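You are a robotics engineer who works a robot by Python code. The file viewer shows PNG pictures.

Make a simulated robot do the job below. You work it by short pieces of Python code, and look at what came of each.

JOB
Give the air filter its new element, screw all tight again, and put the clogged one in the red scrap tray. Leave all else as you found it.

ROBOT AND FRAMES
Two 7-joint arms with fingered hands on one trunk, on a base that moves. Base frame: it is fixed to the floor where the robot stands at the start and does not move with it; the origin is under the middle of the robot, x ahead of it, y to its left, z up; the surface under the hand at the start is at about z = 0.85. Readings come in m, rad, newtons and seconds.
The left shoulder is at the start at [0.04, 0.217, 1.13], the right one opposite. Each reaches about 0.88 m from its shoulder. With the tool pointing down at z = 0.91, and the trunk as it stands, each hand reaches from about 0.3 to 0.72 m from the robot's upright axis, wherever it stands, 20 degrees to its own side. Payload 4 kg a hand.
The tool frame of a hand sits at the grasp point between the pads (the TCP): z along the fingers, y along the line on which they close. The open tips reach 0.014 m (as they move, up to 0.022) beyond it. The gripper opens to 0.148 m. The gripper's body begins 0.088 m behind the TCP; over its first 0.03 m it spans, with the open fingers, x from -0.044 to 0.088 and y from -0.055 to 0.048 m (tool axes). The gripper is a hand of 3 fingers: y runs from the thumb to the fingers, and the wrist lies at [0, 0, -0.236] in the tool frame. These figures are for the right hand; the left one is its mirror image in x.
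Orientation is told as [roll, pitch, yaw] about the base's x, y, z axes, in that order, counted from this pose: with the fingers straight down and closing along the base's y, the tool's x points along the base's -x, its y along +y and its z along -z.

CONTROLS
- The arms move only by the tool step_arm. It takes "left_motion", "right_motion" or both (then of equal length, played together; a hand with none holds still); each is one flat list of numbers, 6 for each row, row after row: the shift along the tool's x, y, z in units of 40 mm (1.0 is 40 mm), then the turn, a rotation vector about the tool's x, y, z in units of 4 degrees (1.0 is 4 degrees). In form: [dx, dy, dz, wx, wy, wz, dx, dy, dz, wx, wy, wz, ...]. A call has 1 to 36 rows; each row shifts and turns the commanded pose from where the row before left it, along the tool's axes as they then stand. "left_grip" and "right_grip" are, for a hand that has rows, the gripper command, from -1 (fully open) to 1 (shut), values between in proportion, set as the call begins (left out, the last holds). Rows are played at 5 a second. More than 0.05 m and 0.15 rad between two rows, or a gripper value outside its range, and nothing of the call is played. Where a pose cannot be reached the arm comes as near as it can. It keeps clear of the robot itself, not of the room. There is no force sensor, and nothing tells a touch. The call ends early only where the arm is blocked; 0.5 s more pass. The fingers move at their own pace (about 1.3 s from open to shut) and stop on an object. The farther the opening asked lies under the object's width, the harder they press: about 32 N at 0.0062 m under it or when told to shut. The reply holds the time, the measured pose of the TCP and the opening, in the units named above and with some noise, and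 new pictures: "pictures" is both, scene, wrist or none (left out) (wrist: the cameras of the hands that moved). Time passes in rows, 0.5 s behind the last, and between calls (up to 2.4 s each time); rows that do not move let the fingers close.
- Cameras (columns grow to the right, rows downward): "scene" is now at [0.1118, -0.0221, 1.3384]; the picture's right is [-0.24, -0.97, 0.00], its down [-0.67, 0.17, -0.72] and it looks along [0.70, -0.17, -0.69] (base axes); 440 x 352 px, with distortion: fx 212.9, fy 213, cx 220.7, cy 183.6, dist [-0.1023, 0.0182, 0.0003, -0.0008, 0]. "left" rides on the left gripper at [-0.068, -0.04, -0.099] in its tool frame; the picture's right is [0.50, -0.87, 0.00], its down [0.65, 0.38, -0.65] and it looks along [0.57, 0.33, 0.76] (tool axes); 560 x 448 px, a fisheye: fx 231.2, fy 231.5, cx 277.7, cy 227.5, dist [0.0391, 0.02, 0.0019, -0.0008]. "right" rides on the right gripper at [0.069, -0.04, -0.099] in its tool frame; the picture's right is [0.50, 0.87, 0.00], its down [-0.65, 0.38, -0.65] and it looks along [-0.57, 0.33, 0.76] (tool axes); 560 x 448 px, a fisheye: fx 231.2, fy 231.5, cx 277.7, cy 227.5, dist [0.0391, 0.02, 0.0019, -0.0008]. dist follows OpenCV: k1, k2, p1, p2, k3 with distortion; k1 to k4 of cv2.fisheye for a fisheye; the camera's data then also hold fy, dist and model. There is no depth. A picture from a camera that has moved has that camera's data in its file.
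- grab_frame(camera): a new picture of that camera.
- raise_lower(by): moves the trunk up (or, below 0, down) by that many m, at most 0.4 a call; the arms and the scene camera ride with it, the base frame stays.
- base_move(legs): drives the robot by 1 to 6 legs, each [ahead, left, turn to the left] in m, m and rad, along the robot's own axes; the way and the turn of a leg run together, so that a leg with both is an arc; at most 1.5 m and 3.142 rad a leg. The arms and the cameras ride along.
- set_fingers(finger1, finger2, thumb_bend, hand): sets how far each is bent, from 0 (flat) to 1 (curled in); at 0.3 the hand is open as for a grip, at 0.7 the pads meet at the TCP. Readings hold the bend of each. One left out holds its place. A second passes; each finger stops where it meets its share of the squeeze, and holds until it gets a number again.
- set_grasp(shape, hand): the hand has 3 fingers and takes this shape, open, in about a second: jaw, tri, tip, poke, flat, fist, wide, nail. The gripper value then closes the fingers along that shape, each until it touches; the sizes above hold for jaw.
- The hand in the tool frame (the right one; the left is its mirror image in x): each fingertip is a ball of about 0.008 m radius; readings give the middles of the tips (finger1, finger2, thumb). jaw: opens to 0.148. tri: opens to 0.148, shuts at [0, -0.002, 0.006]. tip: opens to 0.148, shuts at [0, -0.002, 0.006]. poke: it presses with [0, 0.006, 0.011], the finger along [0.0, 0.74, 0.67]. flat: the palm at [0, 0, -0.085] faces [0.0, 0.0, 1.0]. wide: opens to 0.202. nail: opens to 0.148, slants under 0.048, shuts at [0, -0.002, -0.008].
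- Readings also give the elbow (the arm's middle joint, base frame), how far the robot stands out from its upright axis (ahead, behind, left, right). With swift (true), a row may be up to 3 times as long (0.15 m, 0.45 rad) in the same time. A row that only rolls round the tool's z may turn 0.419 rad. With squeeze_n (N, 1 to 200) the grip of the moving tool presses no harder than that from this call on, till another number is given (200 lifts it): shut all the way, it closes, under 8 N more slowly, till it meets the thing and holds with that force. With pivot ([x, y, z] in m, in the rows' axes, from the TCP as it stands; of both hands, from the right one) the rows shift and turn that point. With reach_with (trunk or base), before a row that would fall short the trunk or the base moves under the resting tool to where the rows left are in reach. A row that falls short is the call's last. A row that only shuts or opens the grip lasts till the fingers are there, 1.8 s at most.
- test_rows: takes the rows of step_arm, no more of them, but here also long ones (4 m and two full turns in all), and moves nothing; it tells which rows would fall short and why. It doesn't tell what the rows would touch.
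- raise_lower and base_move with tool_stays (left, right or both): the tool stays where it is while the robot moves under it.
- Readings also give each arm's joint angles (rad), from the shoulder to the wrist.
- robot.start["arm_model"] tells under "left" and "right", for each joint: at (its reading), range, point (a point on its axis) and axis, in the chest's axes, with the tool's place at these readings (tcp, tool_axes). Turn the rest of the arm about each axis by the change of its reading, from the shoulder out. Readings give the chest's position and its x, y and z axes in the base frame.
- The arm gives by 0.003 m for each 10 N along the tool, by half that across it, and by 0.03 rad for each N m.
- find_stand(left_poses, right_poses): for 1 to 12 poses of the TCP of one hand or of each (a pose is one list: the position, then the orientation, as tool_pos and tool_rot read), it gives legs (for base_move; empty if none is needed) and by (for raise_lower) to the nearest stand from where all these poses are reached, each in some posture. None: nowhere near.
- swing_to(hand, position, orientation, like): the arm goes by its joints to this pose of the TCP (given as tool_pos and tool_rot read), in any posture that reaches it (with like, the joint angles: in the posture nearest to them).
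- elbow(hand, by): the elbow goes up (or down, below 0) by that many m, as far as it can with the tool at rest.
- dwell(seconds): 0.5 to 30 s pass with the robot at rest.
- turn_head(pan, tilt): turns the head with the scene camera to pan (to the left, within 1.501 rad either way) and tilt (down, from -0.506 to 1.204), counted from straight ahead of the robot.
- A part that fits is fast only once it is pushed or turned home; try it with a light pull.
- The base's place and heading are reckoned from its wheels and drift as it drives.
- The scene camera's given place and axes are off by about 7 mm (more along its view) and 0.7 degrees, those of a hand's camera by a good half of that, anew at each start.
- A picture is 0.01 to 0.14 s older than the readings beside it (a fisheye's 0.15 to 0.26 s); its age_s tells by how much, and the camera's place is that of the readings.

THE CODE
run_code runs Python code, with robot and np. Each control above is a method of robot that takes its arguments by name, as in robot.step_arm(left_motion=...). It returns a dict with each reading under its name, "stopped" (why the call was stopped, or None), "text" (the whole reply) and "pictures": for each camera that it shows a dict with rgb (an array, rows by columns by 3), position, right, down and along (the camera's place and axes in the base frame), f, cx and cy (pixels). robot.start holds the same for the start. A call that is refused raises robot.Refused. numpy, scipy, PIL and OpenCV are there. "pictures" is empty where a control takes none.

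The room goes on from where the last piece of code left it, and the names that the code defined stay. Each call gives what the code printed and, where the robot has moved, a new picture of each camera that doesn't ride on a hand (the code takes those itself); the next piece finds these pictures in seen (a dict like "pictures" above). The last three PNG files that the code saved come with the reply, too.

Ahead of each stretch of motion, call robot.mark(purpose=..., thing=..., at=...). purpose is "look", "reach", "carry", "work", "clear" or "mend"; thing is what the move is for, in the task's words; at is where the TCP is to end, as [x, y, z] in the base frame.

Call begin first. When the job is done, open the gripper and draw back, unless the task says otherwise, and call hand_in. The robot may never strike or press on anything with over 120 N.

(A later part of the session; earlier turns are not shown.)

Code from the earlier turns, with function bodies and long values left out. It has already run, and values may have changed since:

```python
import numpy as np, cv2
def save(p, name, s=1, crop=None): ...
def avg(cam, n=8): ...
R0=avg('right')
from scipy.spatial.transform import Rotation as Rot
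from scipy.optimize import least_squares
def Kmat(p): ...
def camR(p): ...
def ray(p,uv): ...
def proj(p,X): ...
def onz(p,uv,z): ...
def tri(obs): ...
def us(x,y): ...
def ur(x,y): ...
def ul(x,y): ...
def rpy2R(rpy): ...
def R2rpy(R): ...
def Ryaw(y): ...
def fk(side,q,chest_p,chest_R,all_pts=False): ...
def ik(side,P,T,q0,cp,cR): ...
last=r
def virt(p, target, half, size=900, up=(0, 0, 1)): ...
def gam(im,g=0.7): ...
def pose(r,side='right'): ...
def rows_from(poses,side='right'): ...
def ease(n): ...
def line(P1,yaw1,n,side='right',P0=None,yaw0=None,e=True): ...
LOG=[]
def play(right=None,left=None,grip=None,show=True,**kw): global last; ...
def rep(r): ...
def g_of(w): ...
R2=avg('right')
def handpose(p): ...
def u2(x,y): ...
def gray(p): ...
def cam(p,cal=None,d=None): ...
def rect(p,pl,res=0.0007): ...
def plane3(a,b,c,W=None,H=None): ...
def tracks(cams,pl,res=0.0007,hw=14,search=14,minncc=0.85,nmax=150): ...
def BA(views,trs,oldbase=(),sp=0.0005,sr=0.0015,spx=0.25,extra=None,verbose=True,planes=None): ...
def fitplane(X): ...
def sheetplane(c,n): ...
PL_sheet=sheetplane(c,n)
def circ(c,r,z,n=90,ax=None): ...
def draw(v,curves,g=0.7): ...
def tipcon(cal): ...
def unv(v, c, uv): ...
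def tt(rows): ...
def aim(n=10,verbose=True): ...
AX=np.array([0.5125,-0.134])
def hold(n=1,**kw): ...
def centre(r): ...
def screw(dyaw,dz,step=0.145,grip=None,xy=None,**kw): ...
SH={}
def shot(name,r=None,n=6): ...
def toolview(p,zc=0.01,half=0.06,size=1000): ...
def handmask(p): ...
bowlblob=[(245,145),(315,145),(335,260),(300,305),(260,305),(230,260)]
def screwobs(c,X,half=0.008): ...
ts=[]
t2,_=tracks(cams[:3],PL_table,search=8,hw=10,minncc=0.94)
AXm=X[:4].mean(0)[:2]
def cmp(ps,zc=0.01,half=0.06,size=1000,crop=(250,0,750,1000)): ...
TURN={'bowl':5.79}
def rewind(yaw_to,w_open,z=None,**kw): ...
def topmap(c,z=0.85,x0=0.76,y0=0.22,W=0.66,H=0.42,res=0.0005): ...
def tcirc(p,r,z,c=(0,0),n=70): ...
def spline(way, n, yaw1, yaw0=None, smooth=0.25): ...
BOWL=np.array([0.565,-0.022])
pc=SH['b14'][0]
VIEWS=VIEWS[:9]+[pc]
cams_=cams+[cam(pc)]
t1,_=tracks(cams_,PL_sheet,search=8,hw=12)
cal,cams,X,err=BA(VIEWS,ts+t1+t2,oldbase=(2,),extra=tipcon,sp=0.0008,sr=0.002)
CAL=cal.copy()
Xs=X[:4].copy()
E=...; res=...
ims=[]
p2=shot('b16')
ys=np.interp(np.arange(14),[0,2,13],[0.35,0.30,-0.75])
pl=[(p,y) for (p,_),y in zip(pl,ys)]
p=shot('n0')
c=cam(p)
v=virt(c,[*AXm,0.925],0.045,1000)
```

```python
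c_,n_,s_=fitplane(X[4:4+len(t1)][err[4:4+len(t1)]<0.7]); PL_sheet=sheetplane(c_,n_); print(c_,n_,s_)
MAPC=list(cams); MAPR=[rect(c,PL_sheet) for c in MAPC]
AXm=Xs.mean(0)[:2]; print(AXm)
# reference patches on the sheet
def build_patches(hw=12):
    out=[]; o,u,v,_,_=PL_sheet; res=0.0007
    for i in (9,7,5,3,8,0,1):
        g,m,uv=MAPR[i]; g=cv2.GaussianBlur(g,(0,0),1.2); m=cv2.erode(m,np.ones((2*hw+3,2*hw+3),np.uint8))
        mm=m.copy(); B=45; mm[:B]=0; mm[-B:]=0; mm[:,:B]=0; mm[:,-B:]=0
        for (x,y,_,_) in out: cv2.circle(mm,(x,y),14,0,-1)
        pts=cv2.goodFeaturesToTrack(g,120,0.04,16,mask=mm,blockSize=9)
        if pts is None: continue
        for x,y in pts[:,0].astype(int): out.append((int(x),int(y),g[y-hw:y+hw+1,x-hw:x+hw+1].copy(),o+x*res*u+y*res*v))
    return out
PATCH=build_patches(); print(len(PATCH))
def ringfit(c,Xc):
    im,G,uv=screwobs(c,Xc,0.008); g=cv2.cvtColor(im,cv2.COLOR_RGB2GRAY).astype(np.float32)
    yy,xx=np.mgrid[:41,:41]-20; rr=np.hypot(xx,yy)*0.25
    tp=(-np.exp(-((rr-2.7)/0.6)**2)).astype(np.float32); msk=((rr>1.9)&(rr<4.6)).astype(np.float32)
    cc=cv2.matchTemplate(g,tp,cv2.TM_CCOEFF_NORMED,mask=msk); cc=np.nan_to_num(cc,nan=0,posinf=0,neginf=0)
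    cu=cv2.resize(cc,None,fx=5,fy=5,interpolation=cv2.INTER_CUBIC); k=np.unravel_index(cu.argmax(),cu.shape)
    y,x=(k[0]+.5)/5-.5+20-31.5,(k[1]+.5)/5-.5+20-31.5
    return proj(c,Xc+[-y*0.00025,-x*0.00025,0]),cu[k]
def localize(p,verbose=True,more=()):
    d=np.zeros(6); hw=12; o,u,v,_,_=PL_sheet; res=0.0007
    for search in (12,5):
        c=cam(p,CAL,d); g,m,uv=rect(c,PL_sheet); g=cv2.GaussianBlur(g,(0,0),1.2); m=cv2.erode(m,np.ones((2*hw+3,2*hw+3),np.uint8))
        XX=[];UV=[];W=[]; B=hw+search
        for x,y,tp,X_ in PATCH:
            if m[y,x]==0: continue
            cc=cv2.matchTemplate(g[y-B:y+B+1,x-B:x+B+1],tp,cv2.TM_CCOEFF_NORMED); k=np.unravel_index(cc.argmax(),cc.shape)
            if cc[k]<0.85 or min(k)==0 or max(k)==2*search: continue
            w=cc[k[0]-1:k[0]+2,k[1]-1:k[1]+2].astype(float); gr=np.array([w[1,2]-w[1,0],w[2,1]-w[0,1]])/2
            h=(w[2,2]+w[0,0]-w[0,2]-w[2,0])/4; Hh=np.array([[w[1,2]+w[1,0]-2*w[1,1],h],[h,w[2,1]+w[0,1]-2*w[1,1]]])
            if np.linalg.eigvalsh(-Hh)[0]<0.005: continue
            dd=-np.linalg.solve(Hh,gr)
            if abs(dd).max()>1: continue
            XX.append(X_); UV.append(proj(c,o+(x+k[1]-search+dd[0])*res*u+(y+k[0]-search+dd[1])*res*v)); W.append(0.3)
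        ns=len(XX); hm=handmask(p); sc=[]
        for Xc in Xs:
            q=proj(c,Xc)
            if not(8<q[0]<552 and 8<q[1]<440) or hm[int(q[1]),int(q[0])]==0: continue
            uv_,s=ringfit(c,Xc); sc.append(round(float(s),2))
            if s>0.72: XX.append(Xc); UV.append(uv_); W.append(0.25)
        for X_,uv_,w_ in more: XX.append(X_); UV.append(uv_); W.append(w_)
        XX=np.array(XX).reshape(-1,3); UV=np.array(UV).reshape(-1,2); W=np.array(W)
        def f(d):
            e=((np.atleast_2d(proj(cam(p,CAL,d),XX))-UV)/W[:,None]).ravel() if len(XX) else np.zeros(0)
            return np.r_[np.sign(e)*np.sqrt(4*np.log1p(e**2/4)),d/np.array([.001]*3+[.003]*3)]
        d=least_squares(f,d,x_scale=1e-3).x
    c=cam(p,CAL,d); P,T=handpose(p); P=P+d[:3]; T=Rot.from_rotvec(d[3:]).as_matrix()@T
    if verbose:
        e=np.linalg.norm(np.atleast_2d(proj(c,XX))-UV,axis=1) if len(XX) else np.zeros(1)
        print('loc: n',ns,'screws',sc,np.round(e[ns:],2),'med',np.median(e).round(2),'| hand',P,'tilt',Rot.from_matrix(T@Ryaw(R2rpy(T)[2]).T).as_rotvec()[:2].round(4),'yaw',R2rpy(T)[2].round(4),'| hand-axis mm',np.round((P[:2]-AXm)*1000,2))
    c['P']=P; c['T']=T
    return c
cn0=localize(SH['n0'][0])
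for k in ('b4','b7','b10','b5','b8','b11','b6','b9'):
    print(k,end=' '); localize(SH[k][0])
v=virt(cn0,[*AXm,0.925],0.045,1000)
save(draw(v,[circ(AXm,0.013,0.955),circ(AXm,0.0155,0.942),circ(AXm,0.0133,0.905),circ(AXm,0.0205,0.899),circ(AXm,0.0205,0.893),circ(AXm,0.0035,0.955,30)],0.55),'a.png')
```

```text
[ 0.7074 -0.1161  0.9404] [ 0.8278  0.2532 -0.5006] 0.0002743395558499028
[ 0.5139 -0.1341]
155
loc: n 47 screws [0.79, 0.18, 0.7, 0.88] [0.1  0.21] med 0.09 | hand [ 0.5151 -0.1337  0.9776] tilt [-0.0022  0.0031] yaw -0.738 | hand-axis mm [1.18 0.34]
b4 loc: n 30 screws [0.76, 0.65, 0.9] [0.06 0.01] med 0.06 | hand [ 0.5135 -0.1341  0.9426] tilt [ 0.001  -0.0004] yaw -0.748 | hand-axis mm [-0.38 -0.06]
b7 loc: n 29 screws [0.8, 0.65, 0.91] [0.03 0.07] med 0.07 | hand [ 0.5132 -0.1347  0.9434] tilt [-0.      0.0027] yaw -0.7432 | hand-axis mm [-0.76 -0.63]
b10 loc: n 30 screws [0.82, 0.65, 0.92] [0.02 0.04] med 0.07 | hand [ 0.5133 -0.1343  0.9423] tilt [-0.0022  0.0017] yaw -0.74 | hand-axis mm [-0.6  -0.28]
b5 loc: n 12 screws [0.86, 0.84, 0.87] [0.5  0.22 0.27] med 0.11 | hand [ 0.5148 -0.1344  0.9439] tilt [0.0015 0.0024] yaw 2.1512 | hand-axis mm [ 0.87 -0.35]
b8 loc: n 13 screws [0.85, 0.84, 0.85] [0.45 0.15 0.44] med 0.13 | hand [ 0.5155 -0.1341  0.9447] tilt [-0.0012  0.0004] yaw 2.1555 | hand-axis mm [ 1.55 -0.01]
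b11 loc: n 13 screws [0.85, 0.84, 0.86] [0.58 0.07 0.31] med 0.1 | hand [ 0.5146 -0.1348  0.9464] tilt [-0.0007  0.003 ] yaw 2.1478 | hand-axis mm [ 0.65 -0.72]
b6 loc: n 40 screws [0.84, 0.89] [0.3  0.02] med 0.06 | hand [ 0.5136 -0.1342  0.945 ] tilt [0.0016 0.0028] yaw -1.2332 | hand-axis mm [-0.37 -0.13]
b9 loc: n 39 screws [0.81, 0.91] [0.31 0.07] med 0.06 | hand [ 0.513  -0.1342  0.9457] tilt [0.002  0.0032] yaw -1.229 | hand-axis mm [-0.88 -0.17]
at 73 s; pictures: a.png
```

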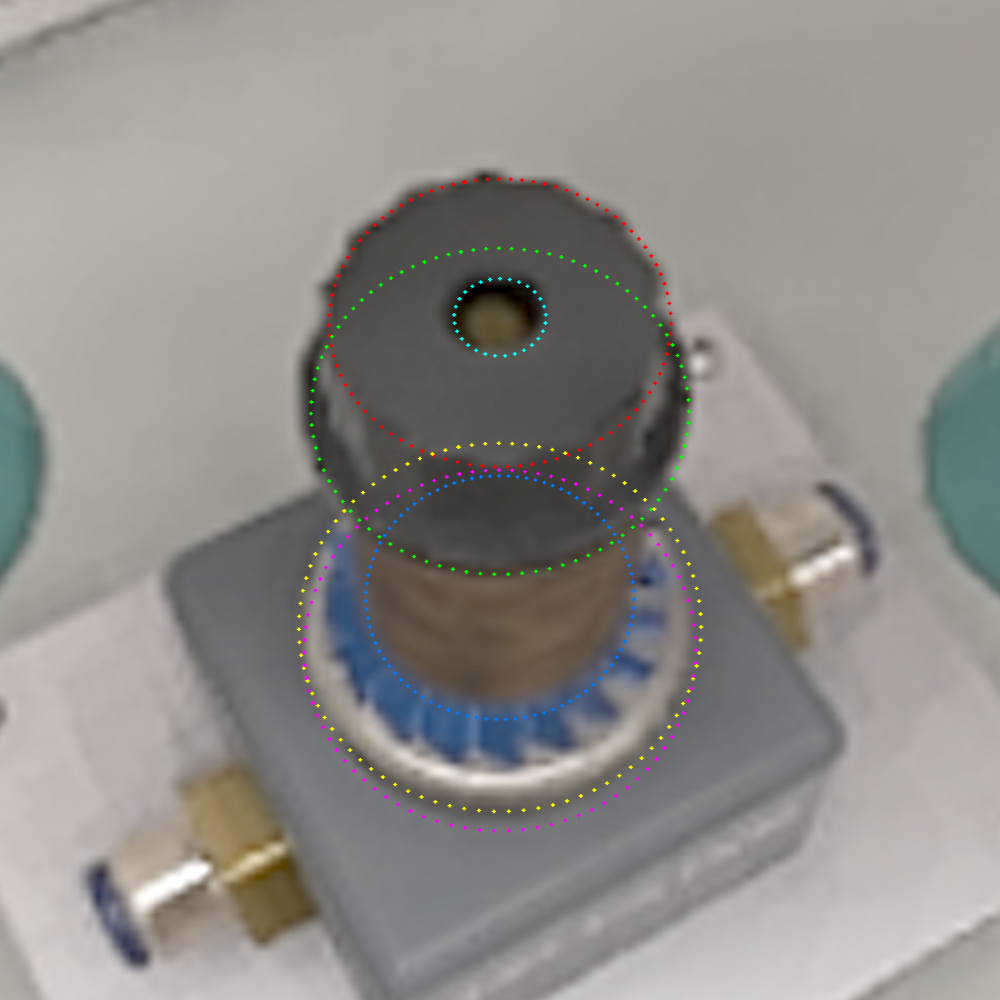

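```python
robot.mark(purpose='reach',thing='black nut on the element',at=[*AX,0.9585])
r=play(line([*AX,0.9585],-0.75,4),grip=g_of(0.046)); p=shot('n1'); p['w']=0.046
c=localize(p); print('tip z',c['P'][2]-0.006)
save(gam(toolview(p,0.01,0.04)['rgb'],0.55),'a.png')
```

```text
t 74.8 stopped None | P [ 0.5131 -0.1336  0.9565] yaw cmd -0.750 dP mm [ 0.6  0.4 -2. ] dR [-0.006 -0.     0.006]
   w 0.0453 bend [0.57, 0.57, 0.58] tips [[0.0275, 0.016, 0.0063], [-0.0267, 0.0155, 0.006], [0.0001, -0.0306, 0.006]] q [1.447, 0.916, -1.173, 2.049, -2.407, 2.391, 2.813]
n1 cam-derived hand [ 0.5141 -0.135   0.9558] [-0.0044 -0.0038 -0.742 ]
loc: n 37 screws [0.82, 0.3, 0.85, 0.91] [0.16 0.06 0.05] med 0.08 | hand [ 0.514  -0.1339  0.9558] tilt [-0.0044  0.0024] yaw -0.7419 | hand-axis mm [0.12 0.16]
tip z 0.9498084041393694
at 75 s; pictures: scene, a.png
```

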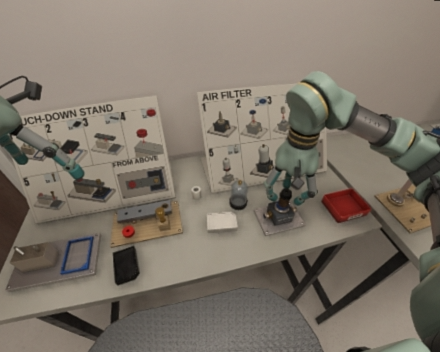

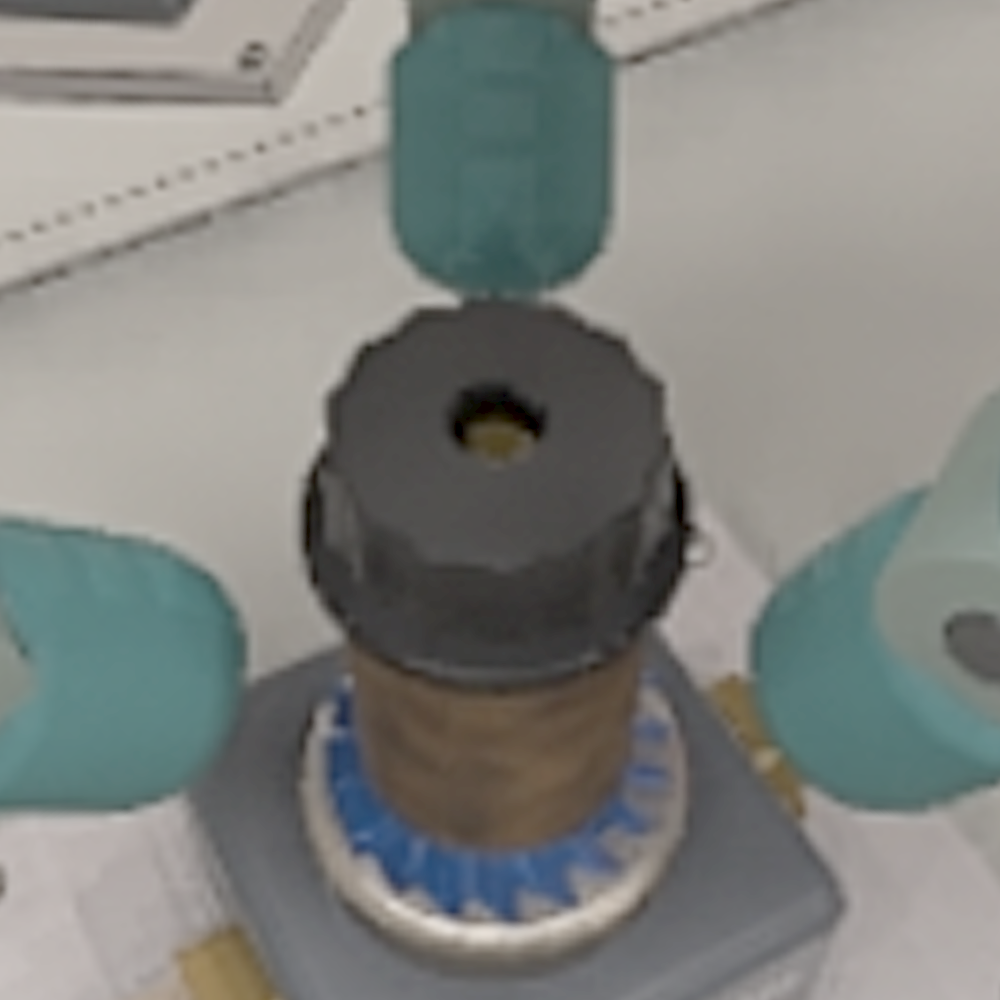

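```python
def ballcurve(c,X_,r=0.008,n=50):
    o=c['position']; d=(X_-o)/np.linalg.norm(X_-o); e1=np.cross(d,[0,0,1]); e1/=np.linalg.norm(e1); e2=np.cross(d,e1)
    a=np.linspace(0,6.28,n); return X_+r*(np.cos(a)[:,None]*e1+np.sin(a)[:,None]*e2)
rows=[]
for p,w in ((SH['n1'][0],0.0457),(R2,0.0995),(R0,0.148)):
    P,T=handpose(p); c=cam(p); R_=w/2+0.008; ims=[]
    for ang in (30,150,270):
        t=np.array([R_*np.cos(np.radians(ang)),R_*np.sin(np.radians(ang)),0.006])
        v=virt(c,P+T@t,0.02,400,up=-T[:,2])
        ims.append(draw(v,[ballcurve(c,P+T@t),ballcurve(c,P+T@(t+[0,0,0.0027]))],0.6))
    rows.append(np.hstack(ims))
save(np.vstack(rows),'a.png')
```

```text
at 75 s; pictures: a.png
```

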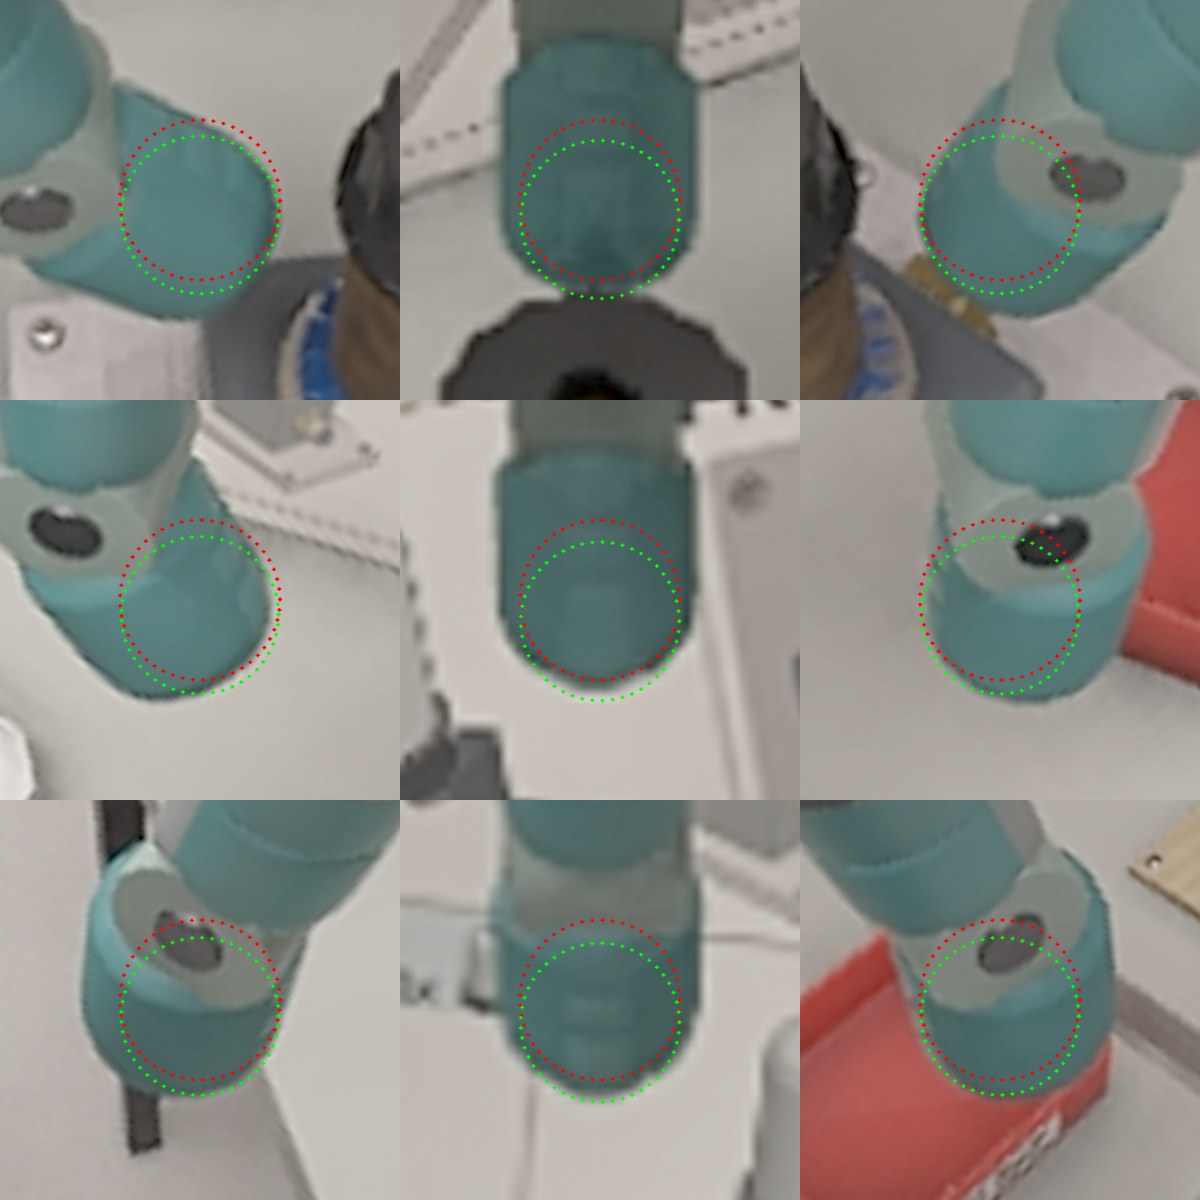

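```python
r=play([(np.array([*AX,0.9612]),-0.75)])
r=hold(grip=1.0); print(centre(r)); p=shot('n2'); p['w']=0.024
c=localize(p); print('tip z',c['P'][2]-0.0078)
save(gam(toolview(p,0.01,0.04)['rgb'],0.55),'a.png')
```

```text
t 75.5 stopped None | P [ 0.5126 -0.1343  0.9594] yaw cmd -0.750 dP mm [ 0.1 -0.3 -1.8] dR [-0.004  0.001  0.006]
   w 0.0461 bend [0.57, 0.57, 0.58] tips [[0.0273, 0.0153, 0.0066], [-0.0272, 0.0144, 0.0063], [0.0001, -0.0306, 0.006]] q [1.454, 0.915, -1.175, 2.047, -2.405, 2.396, 2.81]
t 77.2 stopped None | P [ 0.5124 -0.1341  0.9596] yaw cmd -0.750 dP mm [-0.1 -0.1 -1.6] dR [-0.004  0.001  0.006]
   w 0.0227 bend [0.64, 0.64, 0.64] tips [[0.0172, 0.0101, 0.0053], [-0.017, 0.0098, 0.0055], [0.0, -0.0181, 0.0059]] q [1.456, 0.915, -1.173, 2.047, -2.403, 2.398, 2.808]
(array([0.0002, 0.0011]), np.float64(0.011238063754733671), array([ 0.513 , -0.1332,  0.954 ]))
n2 cam-derived hand [ 0.5133 -0.1353  0.9597] [-0.0033 -0.0018 -0.7427]
loc: n 40 screws [0.78, 0.81, 0.9] [0.21 0.07 0.04] med 0.07 | hand [ 0.5137 -0.1343  0.9591] tilt [-0.004   0.0018] yaw -0.7419 | hand-axis mm [-0.27 -0.2 ]
tip z 0.9512815402238906
at 77 s; pictures: scene, a.png
```

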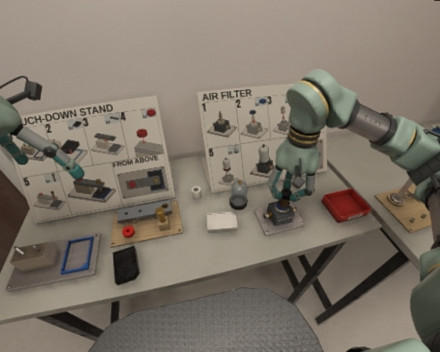

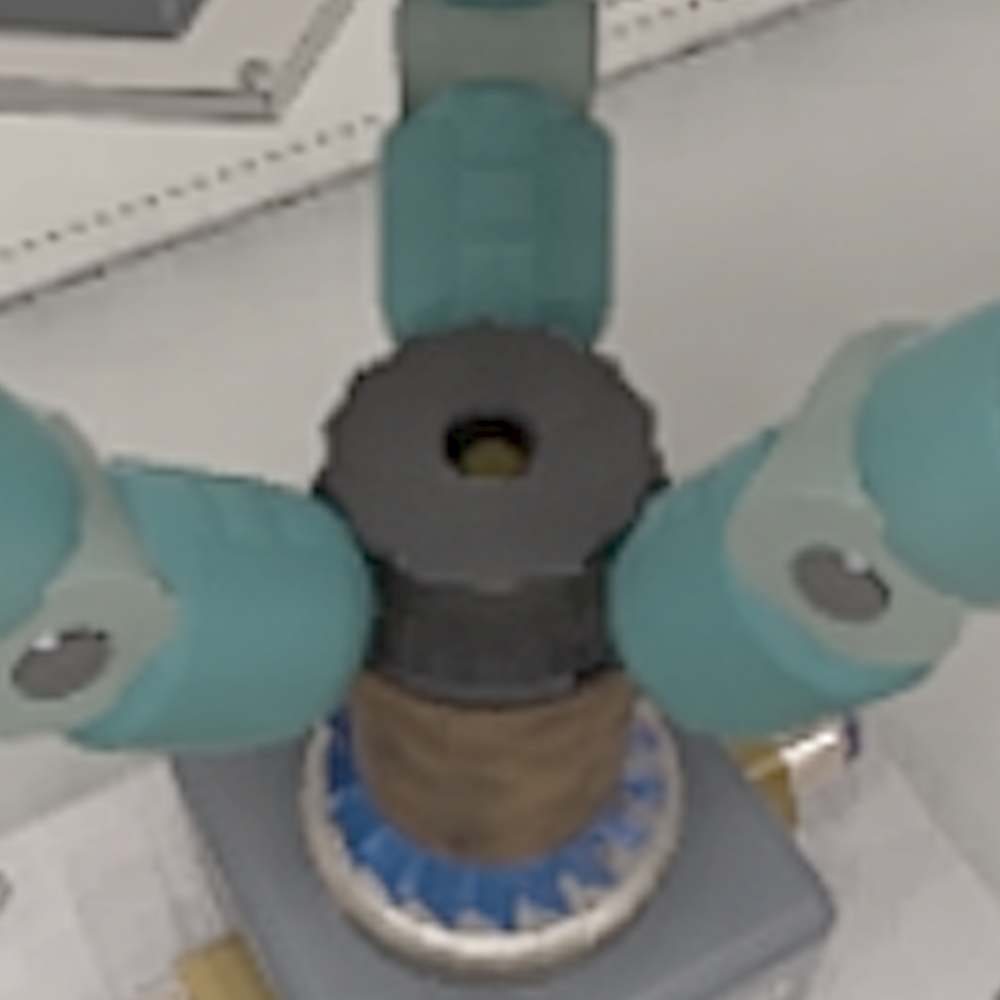

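```python
robot.mark(purpose='work',thing='unscrew the nut',at=[*AX,0.963])
r=screw(2.9,0.001); TURN['nut']=2.9; print(centre(r)); p=shot('n3'); p['w']=0.024
c=localize(p)
def cmpn(ps,zc=0.01,half=0.03,size=700,g=0.5): return np.hstack([gam(toolview(p,zc,half,size)['rgb'][:,size//7:-size//7],g) for p in ps])
save(cmpn([SH['n2'][0],p]),'a.png',1.4)
```

```text
t 81.9 stopped None | P [ 0.5284 -0.1339  0.9601] yaw cmd 2.150 dP mm [15.9  0.1 -2.1] dR [ 0.008 -0.023  0.003]
   w 0.0002 bend [0.81, 0.76, 0.76] tips [[-0.0141, -0.0008, -0.0072], [-0.006, -0.0172, -0.0026], [0.0, -0.0013, 0.0042]] q [1.777, 0.953, -1.599, 2.037, -2.091, 1.993, 0.12]
(array([-0.0073, -0.0076]), np.float64(0.0016521131427640525), array([ 0.5307, -0.1236,  0.9621]))
n3 cam-derived hand [ 0.5296 -0.1343  0.96  ] [-0.0234  0.0088  2.1526]
loc: n 19 screws [0.85, 0.84, 0.86] [0.42 0.26 0.31] med 0.13 | hand [ 0.5293 -0.1343  0.9593] tilt [ 0.0031 -0.023 ] yaw 2.1464 | hand-axis mm [15.36 -0.25]
at 82 s; pictures: scene, a.png
```

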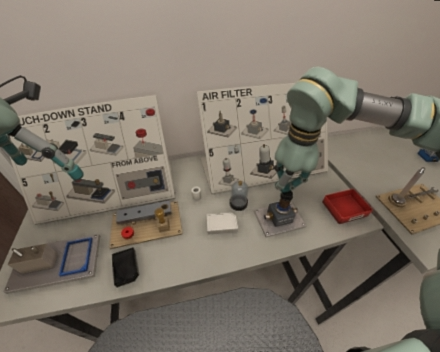

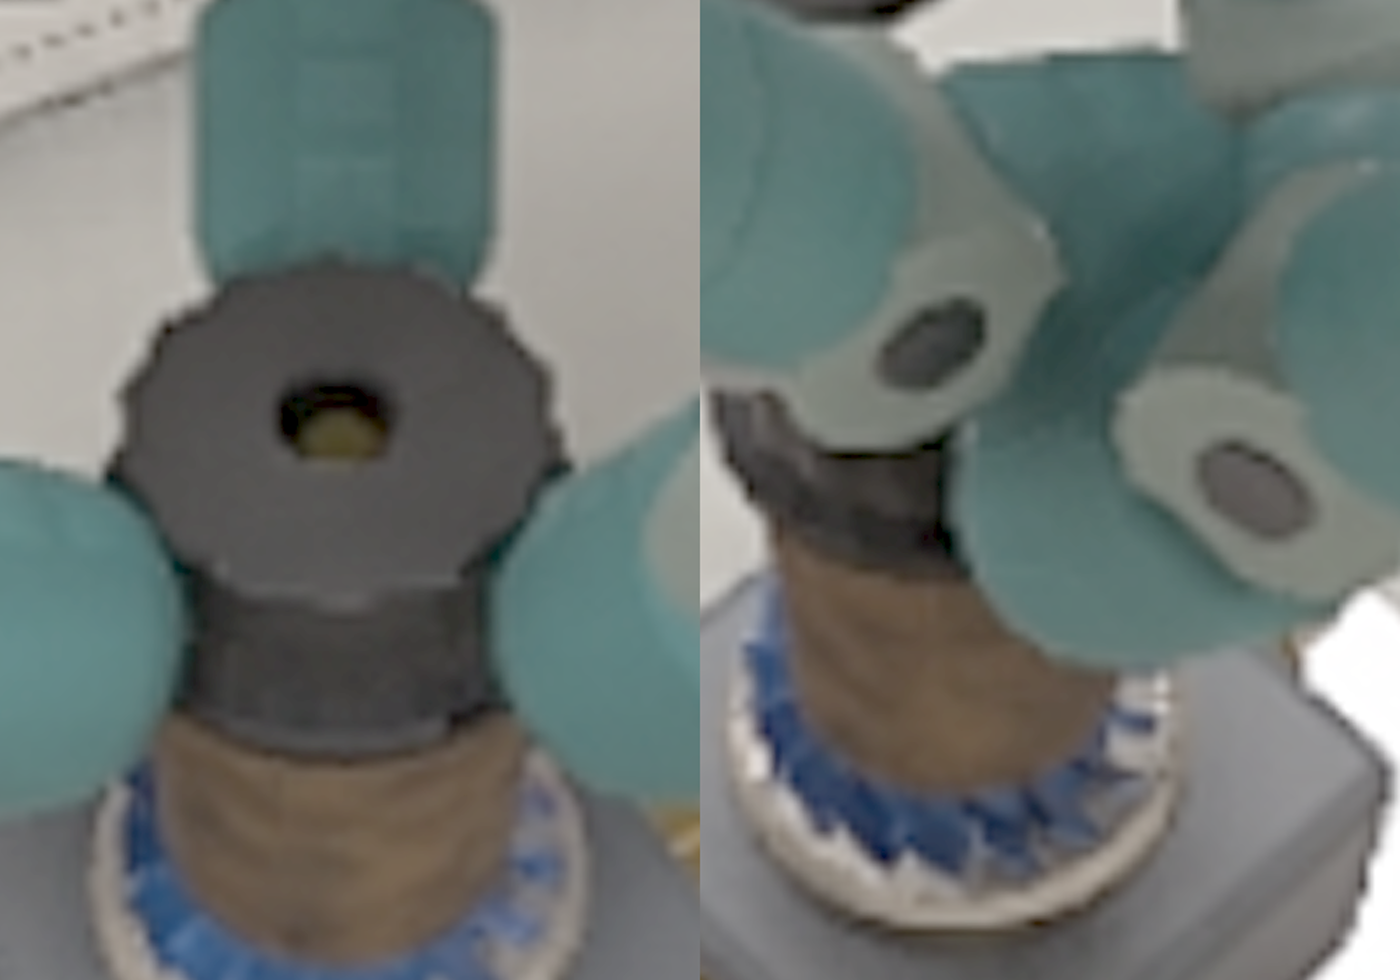

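```python
robot.mark(purpose='mend',thing='nut (fingers slipped off its top; let go)',at=[*AX,0.976])
r=play([(np.array([*AX,0.972]),2.15),(np.array([*AX,0.976]),2.15),(np.array([*AX,0.976]),2.15),(np.array([*AX,0.976]),2.15)],grip=g_of(0.046))
p=shot('n4'); p['w']=0.046; c=localize(p)
v=virt(c,[*AXm,0.935],0.035,1000)
save(draw(v,[circ(AXm,0.013,0.955),circ(AXm,0.0157,0.942),circ(AXm,0.0035,0.955,30)],0.5),'a.png'); save(p,'r.png',2)
```

```text
t 83.4 stopped None | P [ 0.5126 -0.1335  0.9743] yaw cmd 2.150 dP mm [ 0.1  0.5 -1.7] dR [0.003 0.002 0.008]
   w 0.0598 bend [0.58, 0.58, 0.5] tips [[0.0259, 0.0142, 0.0056], [-0.0258, 0.0153, 0.0055], [-0.0002, -0.0445, 0.0055]] q [1.799, 0.951, -1.593, 2.039, -2.058, 2.028, 0.105]
n4 cam-derived hand [ 0.5148 -0.1342  0.974 ] [-0.0007 -0.0012  2.1581]
loc: n 14 screws [0.85, 0.88, 0.86, 0.12] [0.51 0.12 0.32] med 0.1 | hand [ 0.5142 -0.1343  0.9728] tilt [0.0026 0.0009] yaw 2.1606 | hand-axis mm [ 0.29 -0.27]
at 84 s; pictures: scene, a.png, r.png
```

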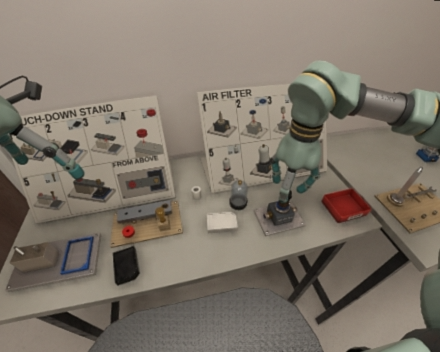

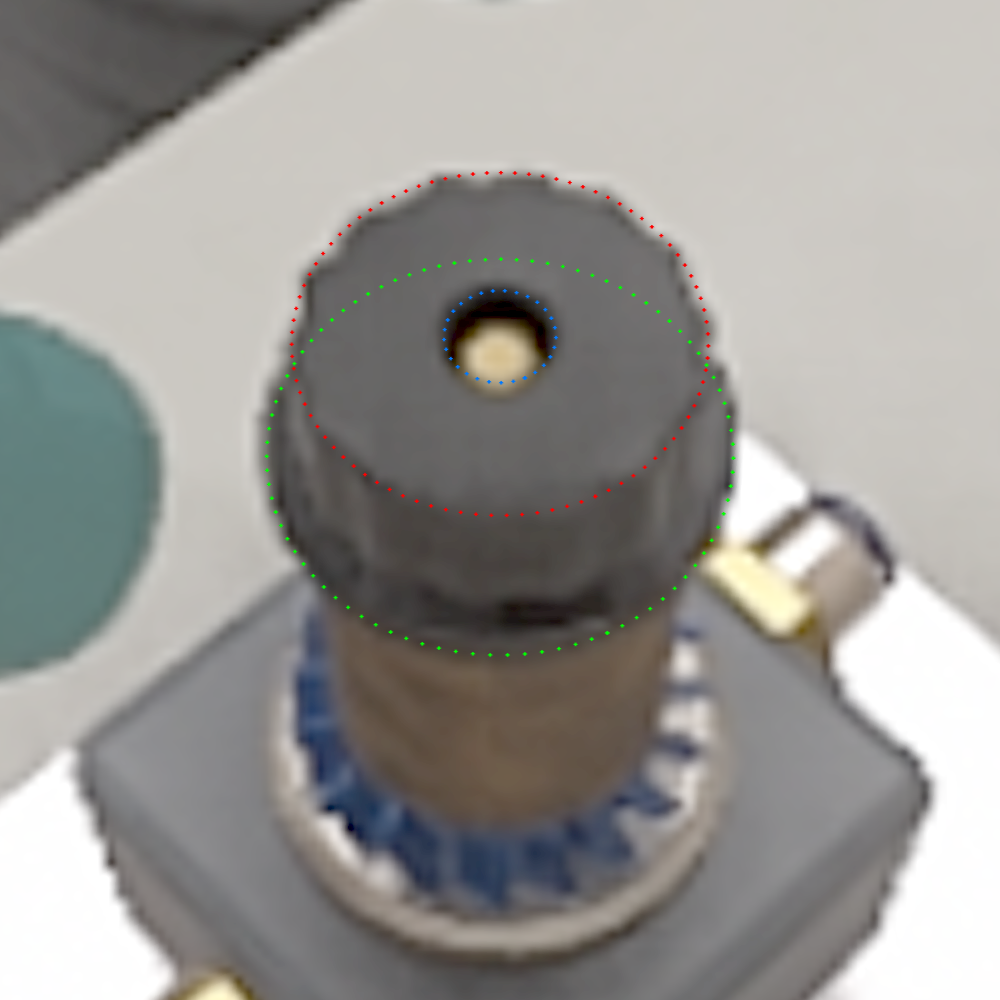

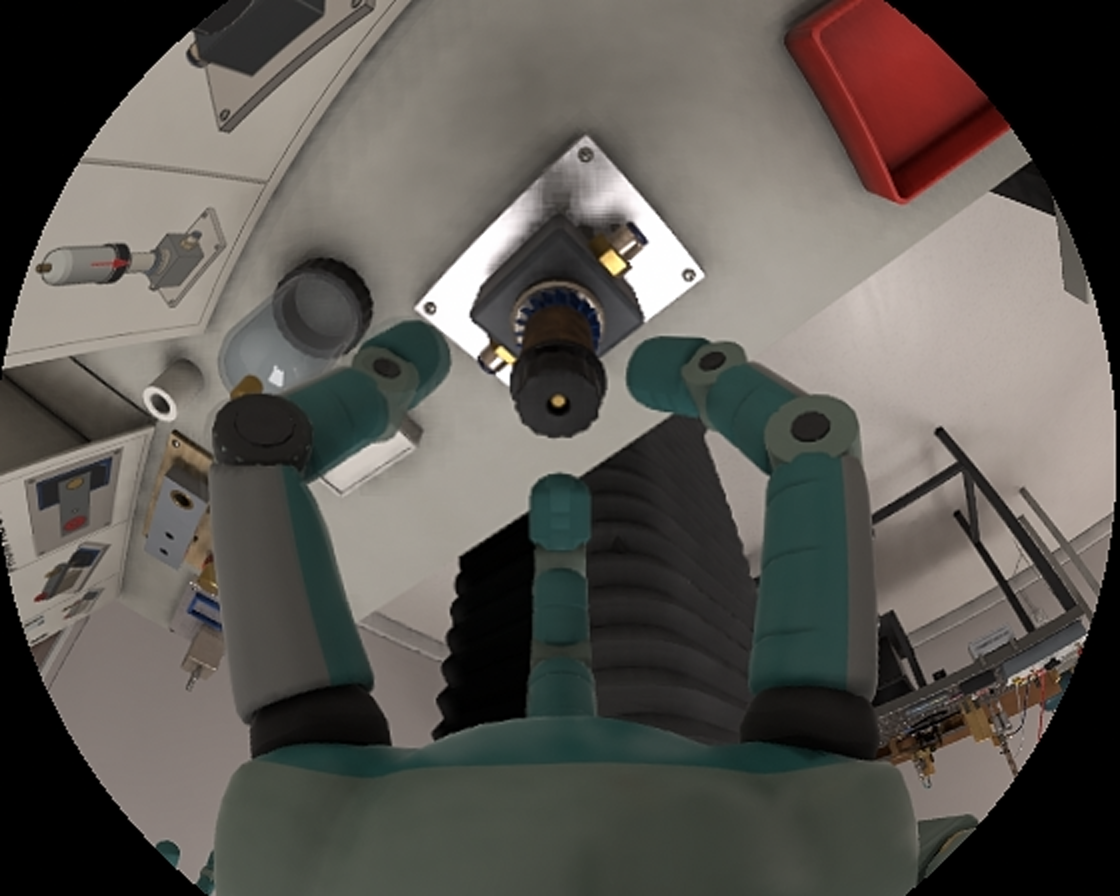

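```python
def topview(c,z,half=0.02,n=500,ctr=None):
    ctr=AXm if ctr is None else ctr
    a=(np.arange(n)-(n-1)/2)*2*half/n
    G=np.stack([ctr[0]-a[:,None]+0*a[None],ctr[1]-a[None]+0*a[:,None],np.full((n,n),z)],-1)
    uv=proj(c,G.reshape(-1,3)).reshape(n,n,2).astype(np.float32)
    im=gam(cv2.remap(c['rgb'],uv[...,0],uv[...,1],cv2.INTER_CUBIC),0.5).copy()
    return im
def spokes(im,half=0.02,r0=0.0138,r1=0.016,step=30):
    n=im.shape[0]; s=n/2/half; c=(n-1)/2
    for a in np.radians(np.arange(0,360,step)):
        cv2.line(im,(int(c-r0*s*np.sin(a)),int(c-r0*s*np.cos(a))),(int(c-r1*s*np.sin(a)),int(c-r1*s*np.cos(a))),(255,0,0),1)
    return im
LC={k:localize(SH[k][0],False) for k in ('n0','n1','n2','n4','b5','b8','b11','b12')}
save(np.vstack([np.hstack([spokes(topview(LC[k],0.955)) for k in ks]) for ks in (('n0','n1','n2'),('n4','b11','b12'))]),'a.png')
print(last['text'])
```

```text
t: 83.4
left_tool_pos: [0.3669, 0.3454, 1.122]
left_tool_rot: [-0.001, 0.0, 0.275]
left_grip_width: 0.1481
left_shape: jaw
left_bend: [0.3, 0.3, 0.3]
left_fingertips: [[-0.0717, 0.0411, 0.0064], [0.0703, 0.0407, 0.0051], [0.0001, -0.0828, 0.0062]]
left_joint angles: [2.244, 0.808, -1.747, 1.859, -1.796, 2.166, -1.271]
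left_elbow: [0.1551, 0.5181, 1.296]
right_tool_pos: [0.5126, -0.1335, 0.9743]
right_tool_rot: [0.0, -0.003, 2.158]
right_grip_width: 0.0598
right_shape: jaw
right_bend: [0.58, 0.58, 0.5]
right_fingertips: [[0.0259, 0.0142, 0.0056], [-0.0258, 0.0153, 0.0055], [-0.0002, -0.0445, 0.0055]]
right_joint angles: [1.799, 0.951, -1.593, 2.039, -2.058, 2.028, 0.105]
right_elbow: [0.4215, -0.4017, 1.1843]
right joints allow a turn about the tool's z of: [3.491, -3.142]
trunk travel left (down, up): [-0.3, 0.205]
robot x, y, heading: [0.0267, 0.0036, 0.273]
stands out: [0.512, 0.276, 0.531, 0.562]
chest position: [0.0329, 0.0043, 1.1286]
chest axes: [[0.9625, 0.2714, -0.0035], [-0.2714, 0.9625, 0.0001], [0.0034, 0.0009, 1.0]]
head pan, tilt: [-0.244, 0.763]
at 84 s; pictures: a.png
```

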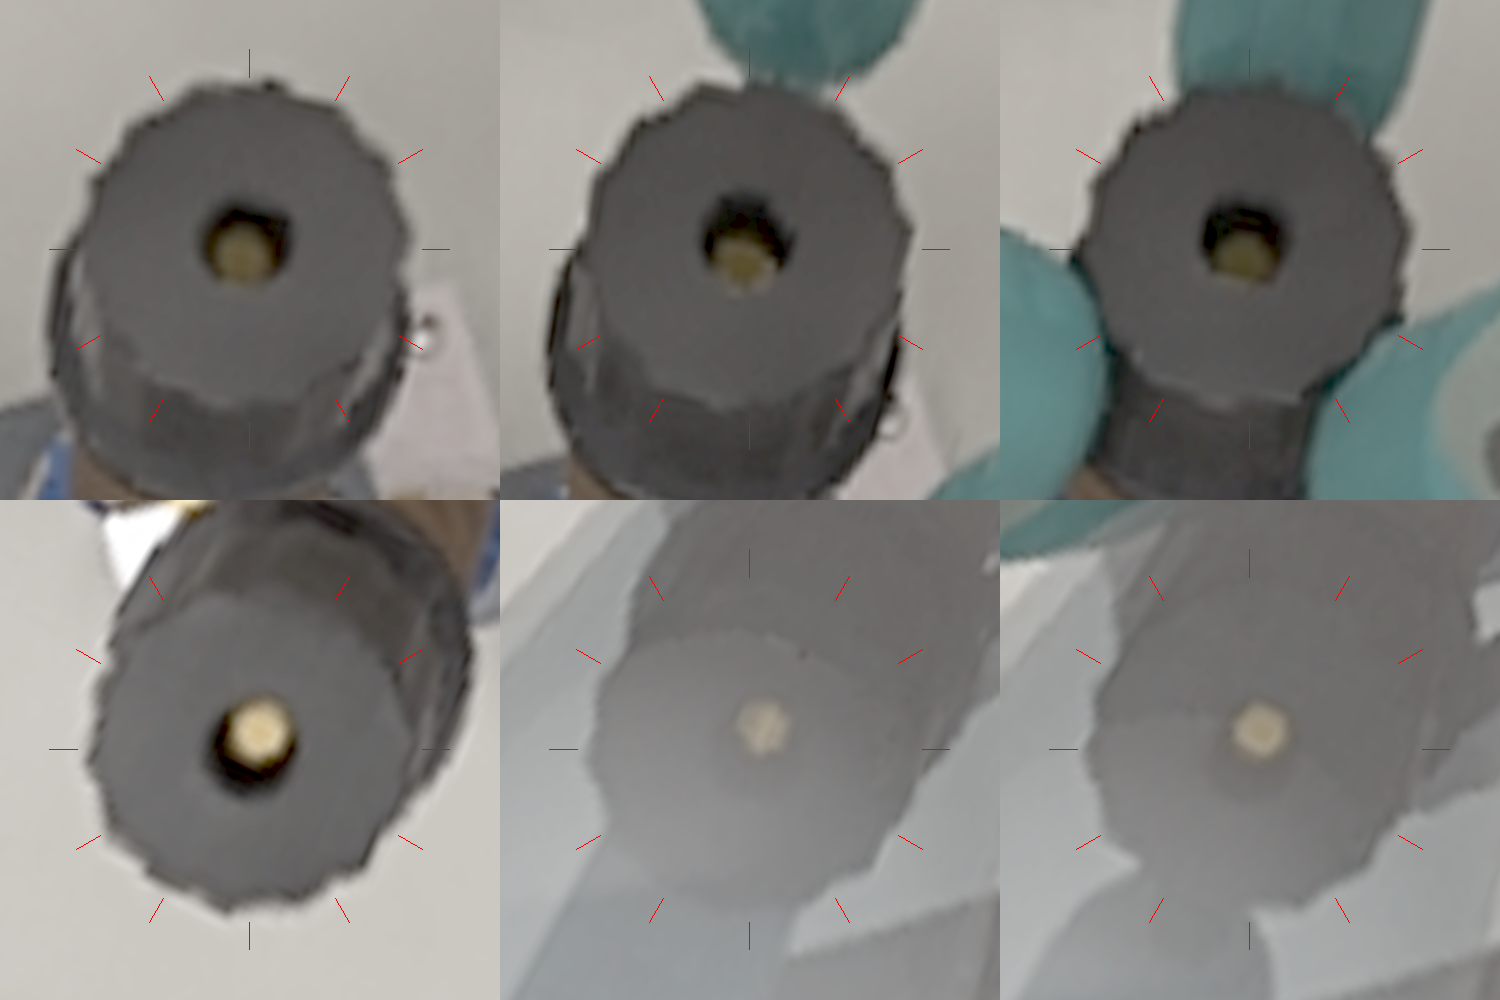

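```python
save(gam(SH['n3'][0]['rgb'],0.6),'a.png',4,(130,120,430,400))
save(gam(SH['n2'][0]['rgb'],0.6),'b.png',4,(130,120,430,400))
for r_,P_,y_ in LOG[-4:]: print(r_['t'],r_['right_tool_pos'],r_['right_tool_rot'],r_['right_joint angles'],r_['chest position'],r_['chest axes'],r_['robot x, y, heading'])
```

```text
75.5 [0.5126, -0.1343, 0.9594] [-0.004, -0.002, -0.744] [1.454, 0.915, -1.175, 2.047, -2.405, 2.396, 2.81] [0.0328, 0.0049, 1.1296] [[0.9625, 0.2713, -0.0041], [-0.2714, 0.9625, 0.0002], [0.0039, 0.0009, 1.0]] [0.0266, 0.0036, 0.273]
77.2 [0.5124, -0.1341, 0.9596] [-0.004, -0.002, -0.744] [1.456, 0.915, -1.173, 2.047, -2.403, 2.398, 2.808] [0.0326, 0.0048, 1.1296] [[0.9625, 0.2714, -0.0038], [-0.2714, 0.9625, 0.0002], [0.0037, 0.0009, 1.0]] [0.0266, 0.0036, 0.273]
81.9 [0.5284, -0.1339, 0.9601] [-0.023, 0.006, 2.153] [1.777, 0.953, -1.599, 2.037, -2.091, 1.993, 0.12] [0.0394, 0.0043, 1.1283] [[0.9623, 0.2718, -0.01], [-0.2718, 0.9624, 0.0018], [0.0101, 0.001, 0.9999]] [0.0268, 0.0038, 0.275]
83.4 [0.5126, -0.1335, 0.9743] [0.0, -0.003, 2.158] [1.799, 0.951, -1.593, 2.039, -2.058, 2.028, 0.105] [0.0329, 0.0043, 1.1286] [[0.9625, 0.2714, -0.0035], [-0.2714, 0.9625, 0.0001], [0.0034, 0.0009, 1.0]] [0.0267, 0.0036, 0.273]
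at 84 s; pictures: a.png, b.png
```

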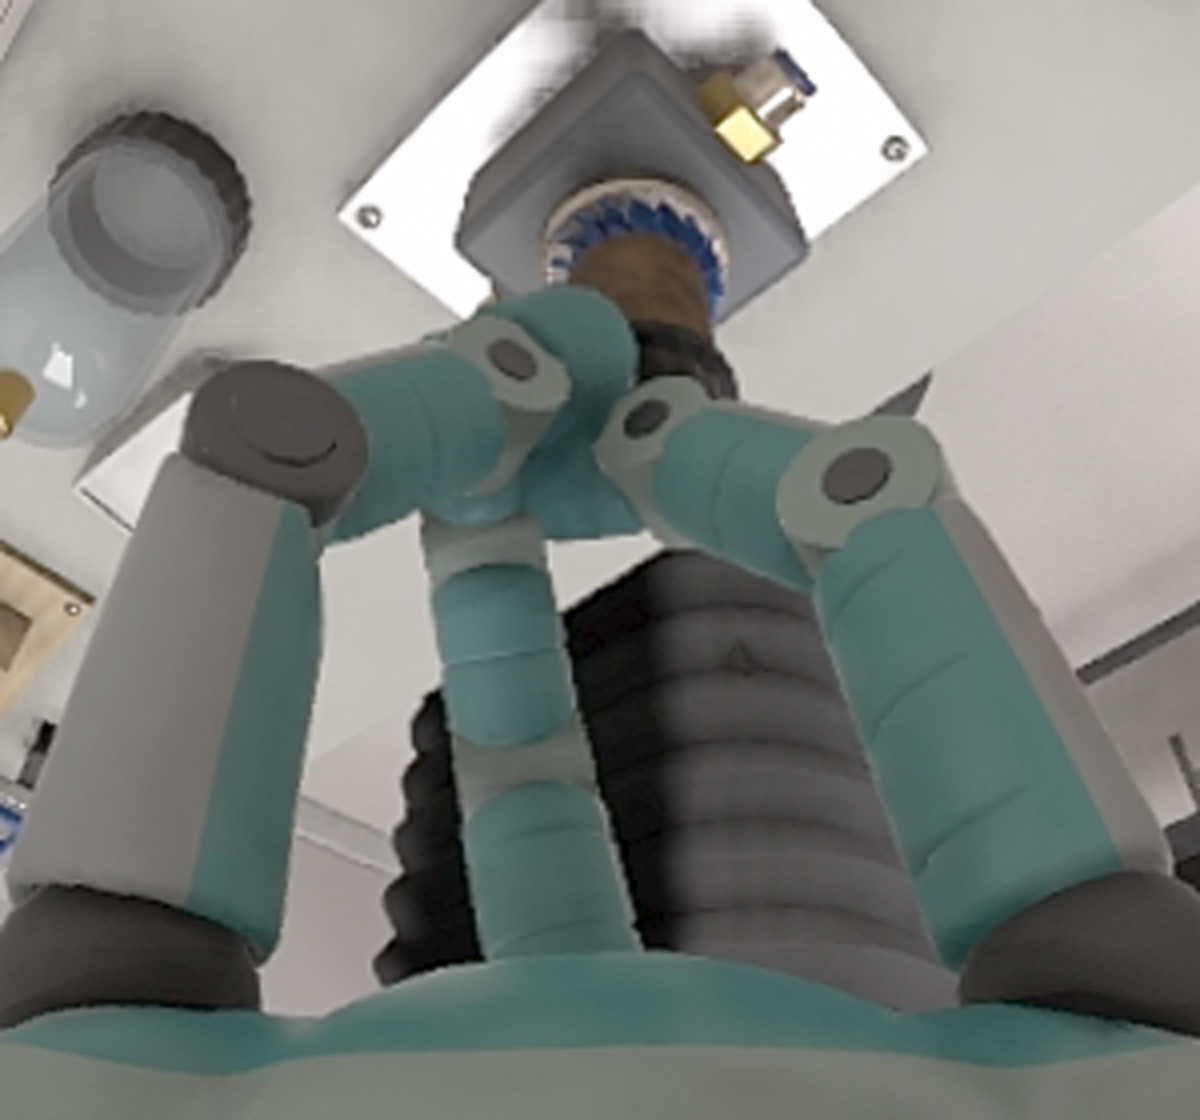

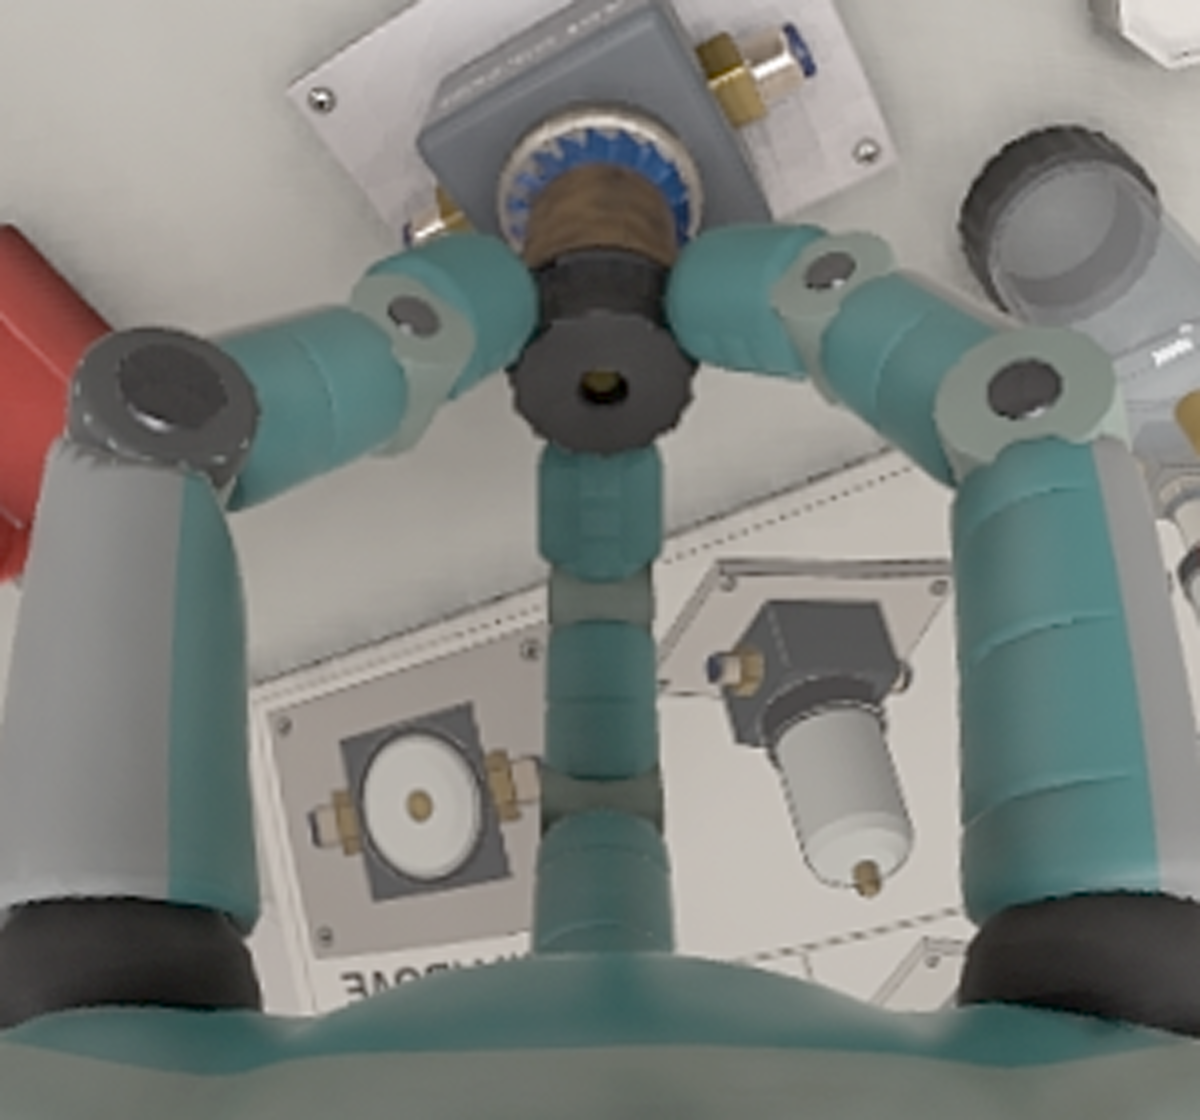

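```python
robot.mark(purpose='mend',thing='nut (grip it lower)',at=[*AX,0.959])
r=play(line([*AX,0.959],2.15,4),grip=g_of(0.042)); p=shot('n5'); p['w']=0.042; c=localize(p)
r=hold(grip=g_of(0.0195)); print(centre(r)); p=shot('n6'); p['w']=0.024; c=localize(p)
save(cmpn([SH['n2'][0],SH['n5'][0],p]),'a.png',1.2)
```

```text
t 85.0 stopped None | P [ 0.5115 -0.134   0.9564] yaw cmd 2.150 dP mm [-1.   0.  -2.6] dR [0.003 0.002 0.008]
   w 0.0413 bend [0.59, 0.59, 0.59] tips [[0.0248, 0.0132, 0.0063], [-0.0243, 0.015, 0.0061], [-0.0004, -0.0291, 0.0064]] q [1.759, 0.955, -1.599, 2.051, -2.077, 1.993, 0.129]
n5 cam-derived hand [ 0.5144 -0.1347  0.9549] [ 0.0005 -0.0018  2.1584]
loc: n 13 screws [0.87, 0.84, 0.87, 0.09] [0.46 0.26 0.28] med 0.09 | hand [ 0.5141 -0.134   0.9556] tilt [0.0032 0.0008] yaw 2.1602 | hand-axis mm [0.19 0.04]
t 86.5 stopped None | P [ 0.5127 -0.1323  0.9581] yaw cmd 2.150 dP mm [ 0.2  1.7 -0.9] dR [0.005 0.001 0.006]
   w 0.0273 bend [0.66, 0.66, 0.63] tips [[0.014, 0.0087, 0.0043], [-0.0155, 0.0083, 0.0047], [0.0005, -0.0176, 0.0044]] q [1.765, 0.953, -1.597, 2.046, -2.073, 1.997, 0.126]
(array([-0.0006, -0.0004]), np.float64(0.009231522243654207), array([ 0.5127, -0.1315,  0.9536]))
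n6 cam-derived hand [ 0.5144 -0.1335  0.9572] [-0.0021 -0.0028  2.1562]
loc: n 14 screws [0.85, 0.84, 0.86, 0.25] [0.45 0.27 0.26] med 0.13 | hand [ 0.515  -0.1332  0.9576] tilt [ 0.0038 -0.0008] yaw 2.1574 | hand-axis mm [1.04 0.89]
at 86 s; pictures: scene, a.png
```

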